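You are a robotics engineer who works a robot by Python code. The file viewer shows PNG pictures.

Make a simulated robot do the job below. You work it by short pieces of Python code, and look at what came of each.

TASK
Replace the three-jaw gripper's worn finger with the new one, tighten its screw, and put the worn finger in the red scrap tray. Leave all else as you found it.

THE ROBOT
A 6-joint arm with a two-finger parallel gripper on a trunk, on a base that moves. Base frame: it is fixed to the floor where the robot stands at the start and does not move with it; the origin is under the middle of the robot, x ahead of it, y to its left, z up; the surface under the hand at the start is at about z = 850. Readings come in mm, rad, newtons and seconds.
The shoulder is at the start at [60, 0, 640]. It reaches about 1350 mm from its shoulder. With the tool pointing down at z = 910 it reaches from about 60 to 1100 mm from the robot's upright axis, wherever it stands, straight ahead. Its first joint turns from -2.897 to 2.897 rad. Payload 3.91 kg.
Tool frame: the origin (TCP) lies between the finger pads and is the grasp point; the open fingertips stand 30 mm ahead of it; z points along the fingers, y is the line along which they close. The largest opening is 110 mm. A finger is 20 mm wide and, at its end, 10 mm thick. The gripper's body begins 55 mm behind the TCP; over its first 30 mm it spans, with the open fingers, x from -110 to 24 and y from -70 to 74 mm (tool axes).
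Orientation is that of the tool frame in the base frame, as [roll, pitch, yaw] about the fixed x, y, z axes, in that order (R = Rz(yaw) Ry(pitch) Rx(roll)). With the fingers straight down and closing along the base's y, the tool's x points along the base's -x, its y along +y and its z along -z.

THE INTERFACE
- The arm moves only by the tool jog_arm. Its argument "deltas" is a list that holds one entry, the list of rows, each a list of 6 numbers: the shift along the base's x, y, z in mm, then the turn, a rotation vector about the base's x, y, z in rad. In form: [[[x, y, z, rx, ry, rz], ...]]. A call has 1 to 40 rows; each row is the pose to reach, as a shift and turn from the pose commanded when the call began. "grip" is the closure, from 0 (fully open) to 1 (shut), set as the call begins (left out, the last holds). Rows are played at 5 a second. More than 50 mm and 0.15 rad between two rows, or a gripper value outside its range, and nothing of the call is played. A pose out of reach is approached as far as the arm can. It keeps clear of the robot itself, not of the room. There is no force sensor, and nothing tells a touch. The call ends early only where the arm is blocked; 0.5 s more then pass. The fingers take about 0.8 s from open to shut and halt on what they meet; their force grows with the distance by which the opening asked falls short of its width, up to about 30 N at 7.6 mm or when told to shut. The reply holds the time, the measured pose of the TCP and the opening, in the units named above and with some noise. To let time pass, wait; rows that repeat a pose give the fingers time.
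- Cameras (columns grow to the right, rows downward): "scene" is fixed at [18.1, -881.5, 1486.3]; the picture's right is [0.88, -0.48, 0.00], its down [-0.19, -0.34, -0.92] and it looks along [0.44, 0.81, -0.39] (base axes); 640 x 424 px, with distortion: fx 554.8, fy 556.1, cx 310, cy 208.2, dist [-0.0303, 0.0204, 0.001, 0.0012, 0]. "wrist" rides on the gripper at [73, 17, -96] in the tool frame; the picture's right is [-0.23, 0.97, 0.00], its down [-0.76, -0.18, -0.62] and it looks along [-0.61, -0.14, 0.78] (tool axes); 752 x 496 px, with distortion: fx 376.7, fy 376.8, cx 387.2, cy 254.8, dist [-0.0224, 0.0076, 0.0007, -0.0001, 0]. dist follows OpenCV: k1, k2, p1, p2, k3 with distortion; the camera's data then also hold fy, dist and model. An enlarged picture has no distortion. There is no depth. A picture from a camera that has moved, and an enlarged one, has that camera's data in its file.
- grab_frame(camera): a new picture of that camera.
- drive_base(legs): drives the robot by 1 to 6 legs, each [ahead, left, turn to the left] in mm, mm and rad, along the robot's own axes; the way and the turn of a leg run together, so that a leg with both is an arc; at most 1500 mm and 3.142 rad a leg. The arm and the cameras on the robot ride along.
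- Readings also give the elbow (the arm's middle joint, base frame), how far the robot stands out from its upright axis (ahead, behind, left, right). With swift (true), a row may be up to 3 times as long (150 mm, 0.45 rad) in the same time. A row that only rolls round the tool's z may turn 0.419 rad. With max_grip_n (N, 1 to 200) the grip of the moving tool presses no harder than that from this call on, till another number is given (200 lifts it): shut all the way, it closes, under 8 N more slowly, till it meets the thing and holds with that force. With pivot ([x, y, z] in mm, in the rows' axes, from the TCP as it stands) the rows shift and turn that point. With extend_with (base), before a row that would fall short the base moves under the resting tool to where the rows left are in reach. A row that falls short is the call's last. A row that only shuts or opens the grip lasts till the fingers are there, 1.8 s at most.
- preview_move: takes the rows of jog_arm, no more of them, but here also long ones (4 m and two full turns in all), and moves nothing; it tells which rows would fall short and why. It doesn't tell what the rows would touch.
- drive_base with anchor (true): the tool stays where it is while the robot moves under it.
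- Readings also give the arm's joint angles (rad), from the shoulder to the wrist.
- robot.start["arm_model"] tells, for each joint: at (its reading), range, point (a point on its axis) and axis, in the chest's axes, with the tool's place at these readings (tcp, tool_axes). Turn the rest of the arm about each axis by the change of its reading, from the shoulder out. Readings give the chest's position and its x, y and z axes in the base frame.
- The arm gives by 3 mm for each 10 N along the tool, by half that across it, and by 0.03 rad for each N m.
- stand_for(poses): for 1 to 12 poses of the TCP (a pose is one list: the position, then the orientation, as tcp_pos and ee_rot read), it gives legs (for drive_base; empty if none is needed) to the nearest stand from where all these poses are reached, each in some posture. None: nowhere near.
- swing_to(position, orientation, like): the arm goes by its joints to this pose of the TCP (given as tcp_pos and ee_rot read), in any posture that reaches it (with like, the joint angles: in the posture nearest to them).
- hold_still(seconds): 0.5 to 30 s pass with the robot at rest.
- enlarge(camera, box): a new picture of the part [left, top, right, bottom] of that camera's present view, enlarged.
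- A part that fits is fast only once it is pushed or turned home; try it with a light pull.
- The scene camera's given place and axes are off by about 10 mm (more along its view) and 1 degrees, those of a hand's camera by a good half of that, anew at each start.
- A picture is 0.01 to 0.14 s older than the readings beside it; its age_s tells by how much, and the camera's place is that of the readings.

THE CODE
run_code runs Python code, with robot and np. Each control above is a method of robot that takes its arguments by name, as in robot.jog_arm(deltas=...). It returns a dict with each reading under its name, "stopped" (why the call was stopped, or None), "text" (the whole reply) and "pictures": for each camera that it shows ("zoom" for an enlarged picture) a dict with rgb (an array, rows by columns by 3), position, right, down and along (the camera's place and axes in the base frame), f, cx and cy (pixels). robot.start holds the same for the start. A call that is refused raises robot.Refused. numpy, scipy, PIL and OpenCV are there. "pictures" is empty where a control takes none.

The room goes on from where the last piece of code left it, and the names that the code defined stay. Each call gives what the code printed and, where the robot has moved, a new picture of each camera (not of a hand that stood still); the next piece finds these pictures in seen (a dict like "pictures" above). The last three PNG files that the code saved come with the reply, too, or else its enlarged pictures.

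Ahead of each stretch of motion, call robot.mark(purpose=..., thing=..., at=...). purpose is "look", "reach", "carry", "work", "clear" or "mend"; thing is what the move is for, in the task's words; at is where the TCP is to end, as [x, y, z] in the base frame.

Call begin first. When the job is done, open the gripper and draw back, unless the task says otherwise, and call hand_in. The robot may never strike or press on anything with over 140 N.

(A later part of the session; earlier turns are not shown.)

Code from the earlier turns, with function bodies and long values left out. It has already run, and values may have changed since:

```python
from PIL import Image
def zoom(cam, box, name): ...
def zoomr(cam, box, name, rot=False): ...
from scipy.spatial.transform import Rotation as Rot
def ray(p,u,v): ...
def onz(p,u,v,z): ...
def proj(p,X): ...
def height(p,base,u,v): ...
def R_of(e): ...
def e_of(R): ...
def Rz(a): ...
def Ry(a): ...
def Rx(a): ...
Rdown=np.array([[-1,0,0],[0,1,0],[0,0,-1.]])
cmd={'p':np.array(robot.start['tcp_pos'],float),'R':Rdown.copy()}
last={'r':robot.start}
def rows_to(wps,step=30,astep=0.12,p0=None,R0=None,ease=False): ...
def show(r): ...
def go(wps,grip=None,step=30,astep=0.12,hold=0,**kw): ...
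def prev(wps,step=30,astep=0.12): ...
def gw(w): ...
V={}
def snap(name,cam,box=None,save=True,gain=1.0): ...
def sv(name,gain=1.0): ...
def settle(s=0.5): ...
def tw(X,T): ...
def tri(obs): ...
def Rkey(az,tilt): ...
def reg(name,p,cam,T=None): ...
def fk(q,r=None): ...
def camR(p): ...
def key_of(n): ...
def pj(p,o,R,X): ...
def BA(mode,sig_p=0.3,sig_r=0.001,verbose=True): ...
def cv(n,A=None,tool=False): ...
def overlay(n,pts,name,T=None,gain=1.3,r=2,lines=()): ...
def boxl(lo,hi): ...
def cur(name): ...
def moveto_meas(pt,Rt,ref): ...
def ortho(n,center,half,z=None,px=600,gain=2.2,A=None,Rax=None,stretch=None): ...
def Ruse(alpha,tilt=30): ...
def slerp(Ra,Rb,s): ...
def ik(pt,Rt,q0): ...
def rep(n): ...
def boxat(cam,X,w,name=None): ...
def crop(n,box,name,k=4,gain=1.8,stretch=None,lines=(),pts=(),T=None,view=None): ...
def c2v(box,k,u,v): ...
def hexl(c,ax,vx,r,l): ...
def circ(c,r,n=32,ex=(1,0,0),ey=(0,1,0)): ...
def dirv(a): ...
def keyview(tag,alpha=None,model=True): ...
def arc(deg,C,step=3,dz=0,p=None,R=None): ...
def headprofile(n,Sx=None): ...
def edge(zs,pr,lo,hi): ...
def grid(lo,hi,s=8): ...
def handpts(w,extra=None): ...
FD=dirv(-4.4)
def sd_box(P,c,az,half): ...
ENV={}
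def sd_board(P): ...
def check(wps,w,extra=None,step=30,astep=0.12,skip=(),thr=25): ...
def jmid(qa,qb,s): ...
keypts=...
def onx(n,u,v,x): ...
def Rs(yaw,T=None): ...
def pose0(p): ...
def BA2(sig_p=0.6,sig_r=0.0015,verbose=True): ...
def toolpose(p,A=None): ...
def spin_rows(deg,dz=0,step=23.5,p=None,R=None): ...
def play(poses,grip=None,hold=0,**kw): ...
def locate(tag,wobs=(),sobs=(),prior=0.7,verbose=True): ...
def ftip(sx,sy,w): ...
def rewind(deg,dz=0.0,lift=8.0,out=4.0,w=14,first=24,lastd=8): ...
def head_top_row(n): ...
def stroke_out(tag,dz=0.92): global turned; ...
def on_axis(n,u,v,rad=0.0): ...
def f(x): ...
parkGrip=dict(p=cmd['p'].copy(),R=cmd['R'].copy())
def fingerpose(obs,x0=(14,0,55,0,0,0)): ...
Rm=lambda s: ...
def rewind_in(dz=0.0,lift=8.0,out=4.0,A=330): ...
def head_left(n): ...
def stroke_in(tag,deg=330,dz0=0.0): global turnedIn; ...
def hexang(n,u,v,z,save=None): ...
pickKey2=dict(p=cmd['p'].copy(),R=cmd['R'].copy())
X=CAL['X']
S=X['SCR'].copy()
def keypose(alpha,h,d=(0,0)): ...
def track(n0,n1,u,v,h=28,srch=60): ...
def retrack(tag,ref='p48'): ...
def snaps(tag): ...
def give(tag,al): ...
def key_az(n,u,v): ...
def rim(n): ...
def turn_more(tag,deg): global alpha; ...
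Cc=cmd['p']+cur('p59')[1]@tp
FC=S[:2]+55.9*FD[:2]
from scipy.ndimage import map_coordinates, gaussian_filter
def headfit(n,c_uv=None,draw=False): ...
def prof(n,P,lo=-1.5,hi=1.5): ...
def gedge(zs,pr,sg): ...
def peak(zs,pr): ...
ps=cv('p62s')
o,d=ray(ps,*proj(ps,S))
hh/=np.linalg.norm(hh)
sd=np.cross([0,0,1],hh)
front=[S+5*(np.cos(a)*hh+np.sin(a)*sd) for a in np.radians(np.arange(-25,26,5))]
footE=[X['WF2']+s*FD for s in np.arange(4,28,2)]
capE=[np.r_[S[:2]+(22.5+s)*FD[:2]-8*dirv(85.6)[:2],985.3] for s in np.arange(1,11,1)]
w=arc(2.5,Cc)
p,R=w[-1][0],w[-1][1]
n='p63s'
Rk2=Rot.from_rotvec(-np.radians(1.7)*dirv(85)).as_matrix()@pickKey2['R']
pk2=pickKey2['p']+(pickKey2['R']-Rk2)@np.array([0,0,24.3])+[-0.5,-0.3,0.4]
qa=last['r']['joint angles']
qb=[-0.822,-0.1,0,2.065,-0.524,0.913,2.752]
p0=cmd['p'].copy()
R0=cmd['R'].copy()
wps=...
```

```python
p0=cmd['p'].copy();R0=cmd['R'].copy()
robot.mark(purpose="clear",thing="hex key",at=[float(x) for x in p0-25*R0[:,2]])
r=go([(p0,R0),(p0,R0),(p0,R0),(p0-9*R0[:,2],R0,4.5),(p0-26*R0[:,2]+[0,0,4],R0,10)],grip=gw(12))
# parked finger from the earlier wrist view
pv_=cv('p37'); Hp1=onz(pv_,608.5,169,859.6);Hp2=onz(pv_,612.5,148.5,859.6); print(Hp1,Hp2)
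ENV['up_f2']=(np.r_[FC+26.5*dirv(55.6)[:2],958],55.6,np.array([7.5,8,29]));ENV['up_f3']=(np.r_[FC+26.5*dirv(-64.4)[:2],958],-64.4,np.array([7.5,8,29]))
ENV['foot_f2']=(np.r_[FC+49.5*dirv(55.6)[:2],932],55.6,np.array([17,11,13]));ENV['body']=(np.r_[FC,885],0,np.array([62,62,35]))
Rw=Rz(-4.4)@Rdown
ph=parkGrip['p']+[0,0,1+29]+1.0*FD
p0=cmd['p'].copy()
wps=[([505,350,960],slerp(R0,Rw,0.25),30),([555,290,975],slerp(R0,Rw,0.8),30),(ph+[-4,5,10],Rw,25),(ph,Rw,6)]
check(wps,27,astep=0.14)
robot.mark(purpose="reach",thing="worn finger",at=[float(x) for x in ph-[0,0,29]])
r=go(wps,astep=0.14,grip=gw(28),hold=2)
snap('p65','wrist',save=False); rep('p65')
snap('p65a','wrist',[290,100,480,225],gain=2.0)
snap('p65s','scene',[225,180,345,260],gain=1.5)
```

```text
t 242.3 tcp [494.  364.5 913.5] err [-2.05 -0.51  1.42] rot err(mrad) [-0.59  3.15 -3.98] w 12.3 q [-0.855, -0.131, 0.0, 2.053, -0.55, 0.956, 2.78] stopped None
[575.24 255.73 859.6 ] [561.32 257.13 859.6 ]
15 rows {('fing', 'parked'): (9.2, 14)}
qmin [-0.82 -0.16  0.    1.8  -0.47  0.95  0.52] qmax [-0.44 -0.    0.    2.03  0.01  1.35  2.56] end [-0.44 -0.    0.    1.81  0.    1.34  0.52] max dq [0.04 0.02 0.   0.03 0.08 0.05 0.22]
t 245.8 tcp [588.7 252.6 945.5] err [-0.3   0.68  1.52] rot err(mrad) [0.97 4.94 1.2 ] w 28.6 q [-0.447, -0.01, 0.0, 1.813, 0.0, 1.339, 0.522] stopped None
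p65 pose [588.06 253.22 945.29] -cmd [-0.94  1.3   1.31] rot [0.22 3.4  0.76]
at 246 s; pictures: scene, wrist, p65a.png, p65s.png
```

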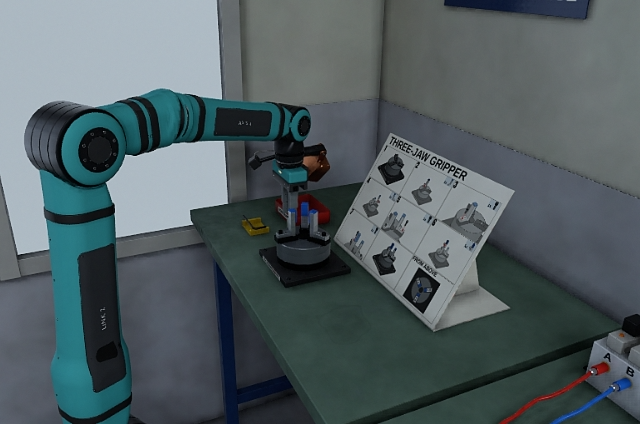

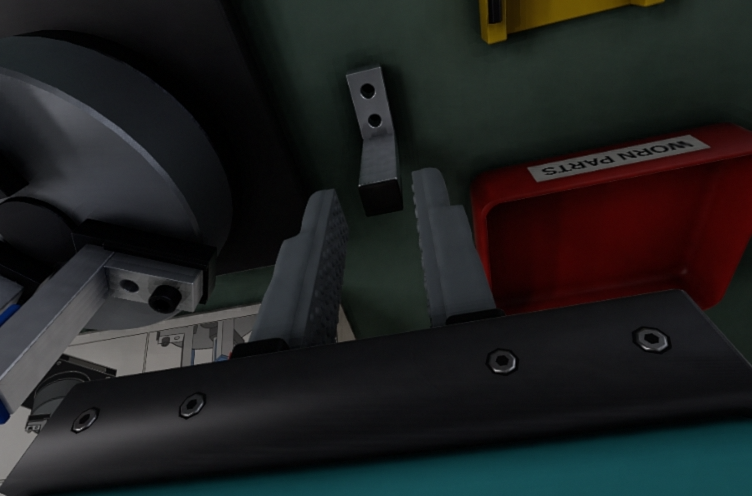

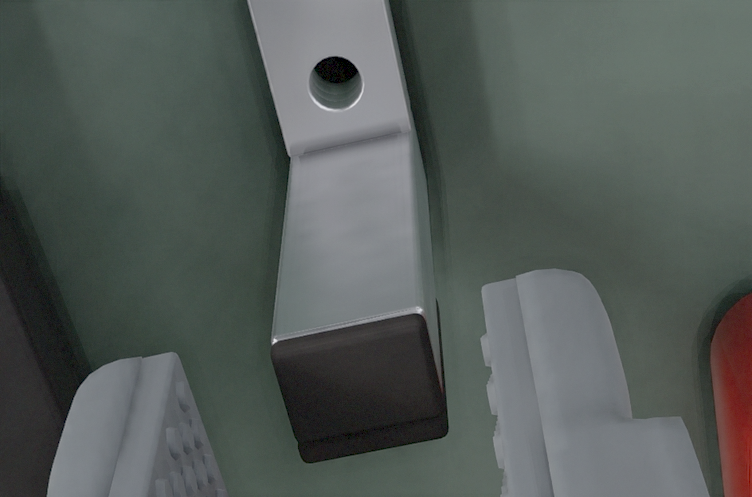

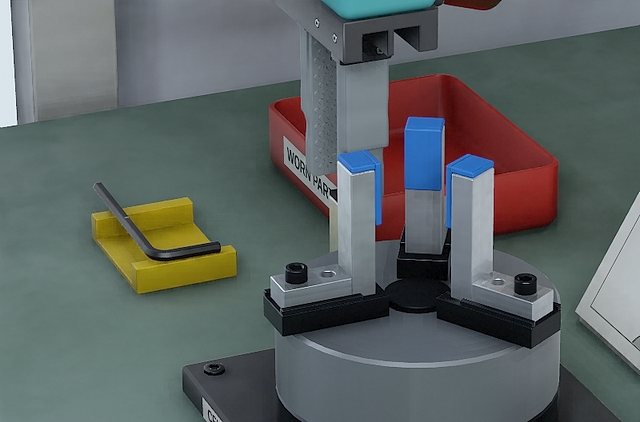

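```python
t,Rt=cur('p65'); zt=t[2]-907.6
pc=cv('p65a',tool=True)
A_=[onz(pc,u,v,zt+0.3) for u,v in ((271,348),(424,314),(298,444),(446,414))]
dy=np.mean([a[1] for a in A_]); dx=np.mean([a[0] for a in A_]); print(zt,dx,dy)
T=[onz(cv('p65s'),u,v,882) for u,v in ((269,103),(445,73),(559,162))]; TC=0.5*(T[0]+T[2]); print(T,TC)
pg=cmd['p']+cmd['R']@np.array([dx-0.5,dy,zt-8])
r=go([(pg,cmd['R'],9)],hold=1)
r=go([(pg,cmd['R'])],grip=1.0,hold=1)
assert 13<r['grip_width']<17
ENV.pop('parked'); ENV['tray']=(np.r_[TC[:2],866],-4.4,np.array([56,75,16]))
R0=cmd['R'].copy()
pd=np.r_[TC[:2]+12*FD[:2]+[1,-1],pg[2]+3.0]
wps=[(pg+[0,0,12],R0,6),(pg+[4,5,48],R0,18),(np.r_[(pg[:2]+pd[:2])/2,pg[2]+62],R0,30),(pd+[-5,-6,48],R0,30),(pd+[0,0,16],R0,16),(pd+[0,0,4],R0,6),(pd,R0,2)]
check(wps,16,np.vstack([grid((-9,-8,7),(6,8,66),5),grid((6,-8,56),(37,8,66),5)]),skip=('tray',))
robot.mark(purpose="carry",thing="worn finger into the red scrap tray",at=[float(x) for x in pd])
r=go(wps,hold=2)
snap('p66','wrist',save=False); rep('p66')
snap('p66a','wrist',[290,50,480,175],gain=2.2)
snap('p66s','scene',[255,170,345,230],gain=1.5)
```

```text
37.68986823089858 -1.985518050270361 0.2848209613905661
[array([636.1 , 437.01, 882.  ]), array([740.56, 430.61, 882.  ]), array([732.52, 294.73, 882.  ])] [684.31 365.87 882.  ]
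t 247.2 tcp [589.9 252.4 915.4] err [-1.6   0.38  1.11] rot err(mrad) [ 0.67  0.95 -0.8 ] w 28.6 q [-0.445, 0.0, 0.0, 1.857, 0.0, 1.283, 0.522] stopped None
t 248.0 tcp [590.2 252.5 915. ] err [-1.3   0.48  0.71] rot err(mrad) [-0.36  3.04 -0.8 ] w 15.2 q [-0.445, 0.0, 0.0, 1.857, 0.0, 1.285, 0.522] stopped None
18 rows {('held', 'table'): (2.3, 17)}
qmin [-0.52  0.    0.    1.49  0.    1.29  0.52] qmax [-0.44  0.25  0.    1.84  0.    1.42  0.6 ] end [-0.52  0.25  0.    1.55  0.    1.34  0.6 ] max dq [0.01 0.04 0.   0.05 0.   0.02 0.01]
t 252.1 tcp [696.8 364.5 919.7] err [-0.47  0.55  2.41] rot err(mrad) [-0.36  3.04 -0.8 ] w 15.2 q [-0.522, 0.239, 0.0, 1.557, 0.0, 1.346, 0.597] stopped None
p66 pose [695.66 365.37 919.47] -cmd [-1.61  1.42  2.18] rot [-0.81  3.5   0.18]
at 252 s; pictures: scene, wrist, p66a.png, p66s.png
```

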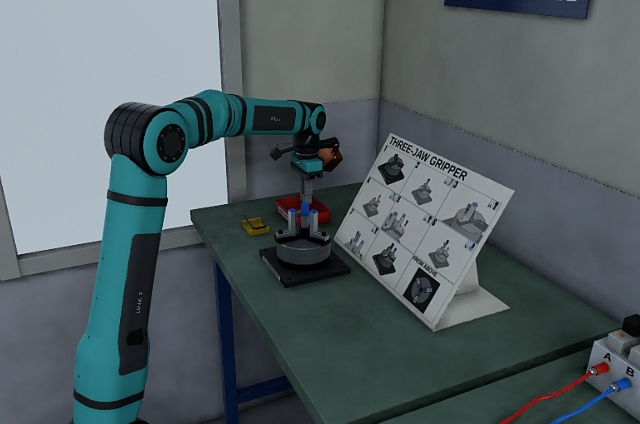

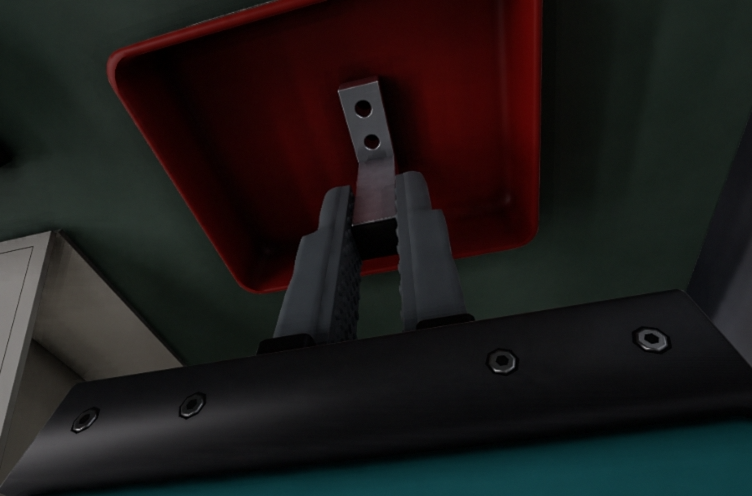

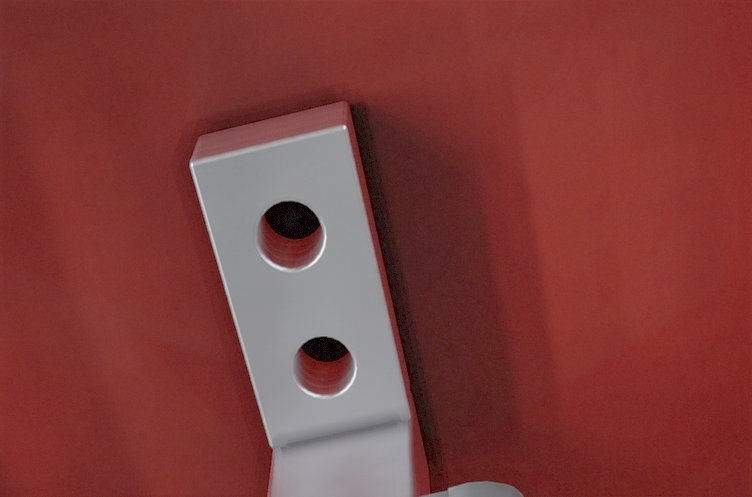

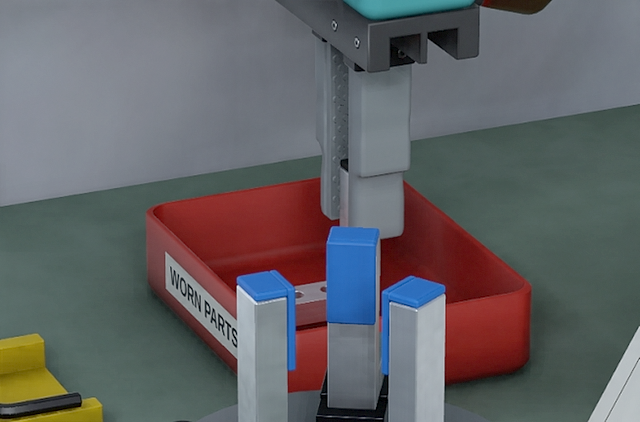

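```python
r=go([(pd-[0,0,2.0],R0,1)],hold=1)
p0=cmd['p'].copy()
pend=np.array([600,330,1090.])
robot.mark(purpose="clear",thing="worn finger in the red scrap tray",at=[float(x) for x in pend])
r=go([(p0,R0),(p0,R0),(p0+[0,0,12],R0,12),(p0+[0,0,40],R0,28)],grip=gw(32))
r=go([(p0+[-15,-5,85],R0,45),(pend,R0,40)],grip=0.0,hold=3)
snap('p67','wrist',save=False)
snap('f1','scene',[225,180,365,295],gain=1.2)
snap('f2','scene',[265,200,335,262],gain=1.4)
n='f3'; snap(n,'scene',boxat('scene',S+[0,0,16],70),save=False)
print('foot edge %.3f'%peak(*prof(n,footE,-1,1)),'cap %.3f'%gedge(*prof(n,capE),-1),'head bottom %.3f'%gedge(*prof(n,[f-[0,0,5.8] for f in front],-1,1),-1),'rim light %.3f'%peak(*prof(n,[f-[0,0,0.1] for f in front[2:-2]],-0.8,0.8)))
```

```text
t 252.8 tcp [697.  364.5 919.7] err [-0.27  0.55  4.41] rot err(mrad) [-0.36  3.04 -0.8 ] w 15.2 q [-0.52, 0.241, 0.0, 1.555, 0.0, 1.346, 0.597] stopped None
t 254.4 tcp [695.1 364.7 955.7] err [-2.17  0.75  0.41] rot err(mrad) [-0.05  7.02 -0.8 ] w 31.5 q [-0.522, 0.232, 0.0, 1.497, 0.0, 1.412, 0.597] stopped None
t 256.4 tcp [ 598.5  328.7 1089.6] err [-1.5 -1.3 -0.4] rot err(mrad) [-3.66 -0.72 -0.8 ] w 109.7 q [-0.552, 0.063, 0.0, 1.466, -0.002, 1.609, 0.627] stopped None
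foot edge -0.291 cap 0.761 head bottom -0.053 rim light -0.135
at 256 s; pictures: scene, wrist, f1.png, f2.png
```

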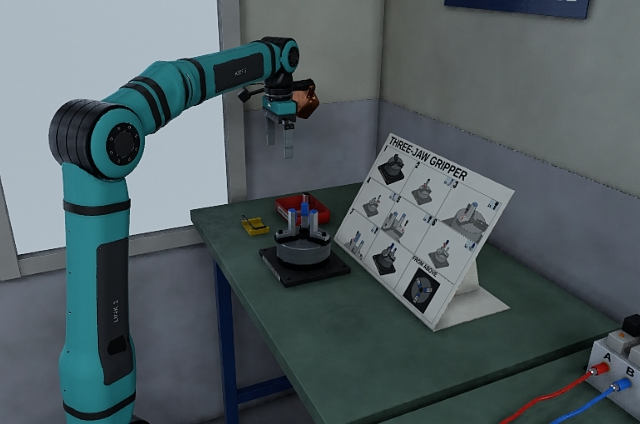

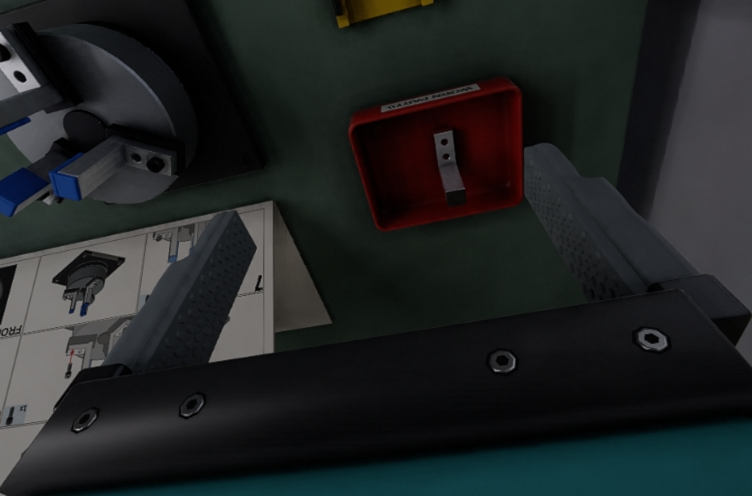

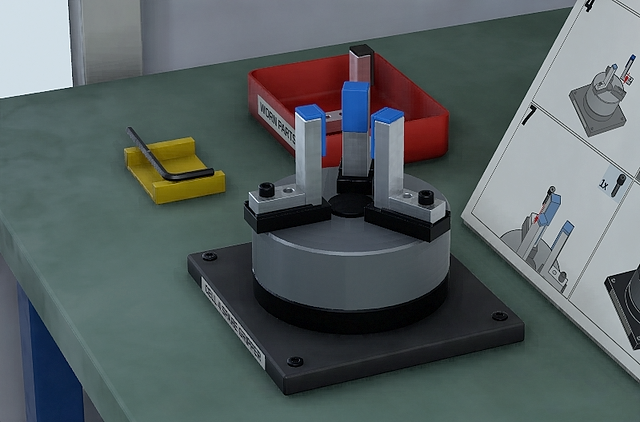

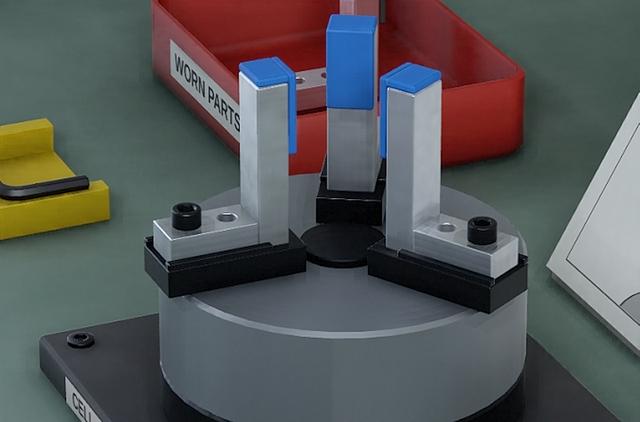

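Request:
hand_in()

```text
Handed in.
```

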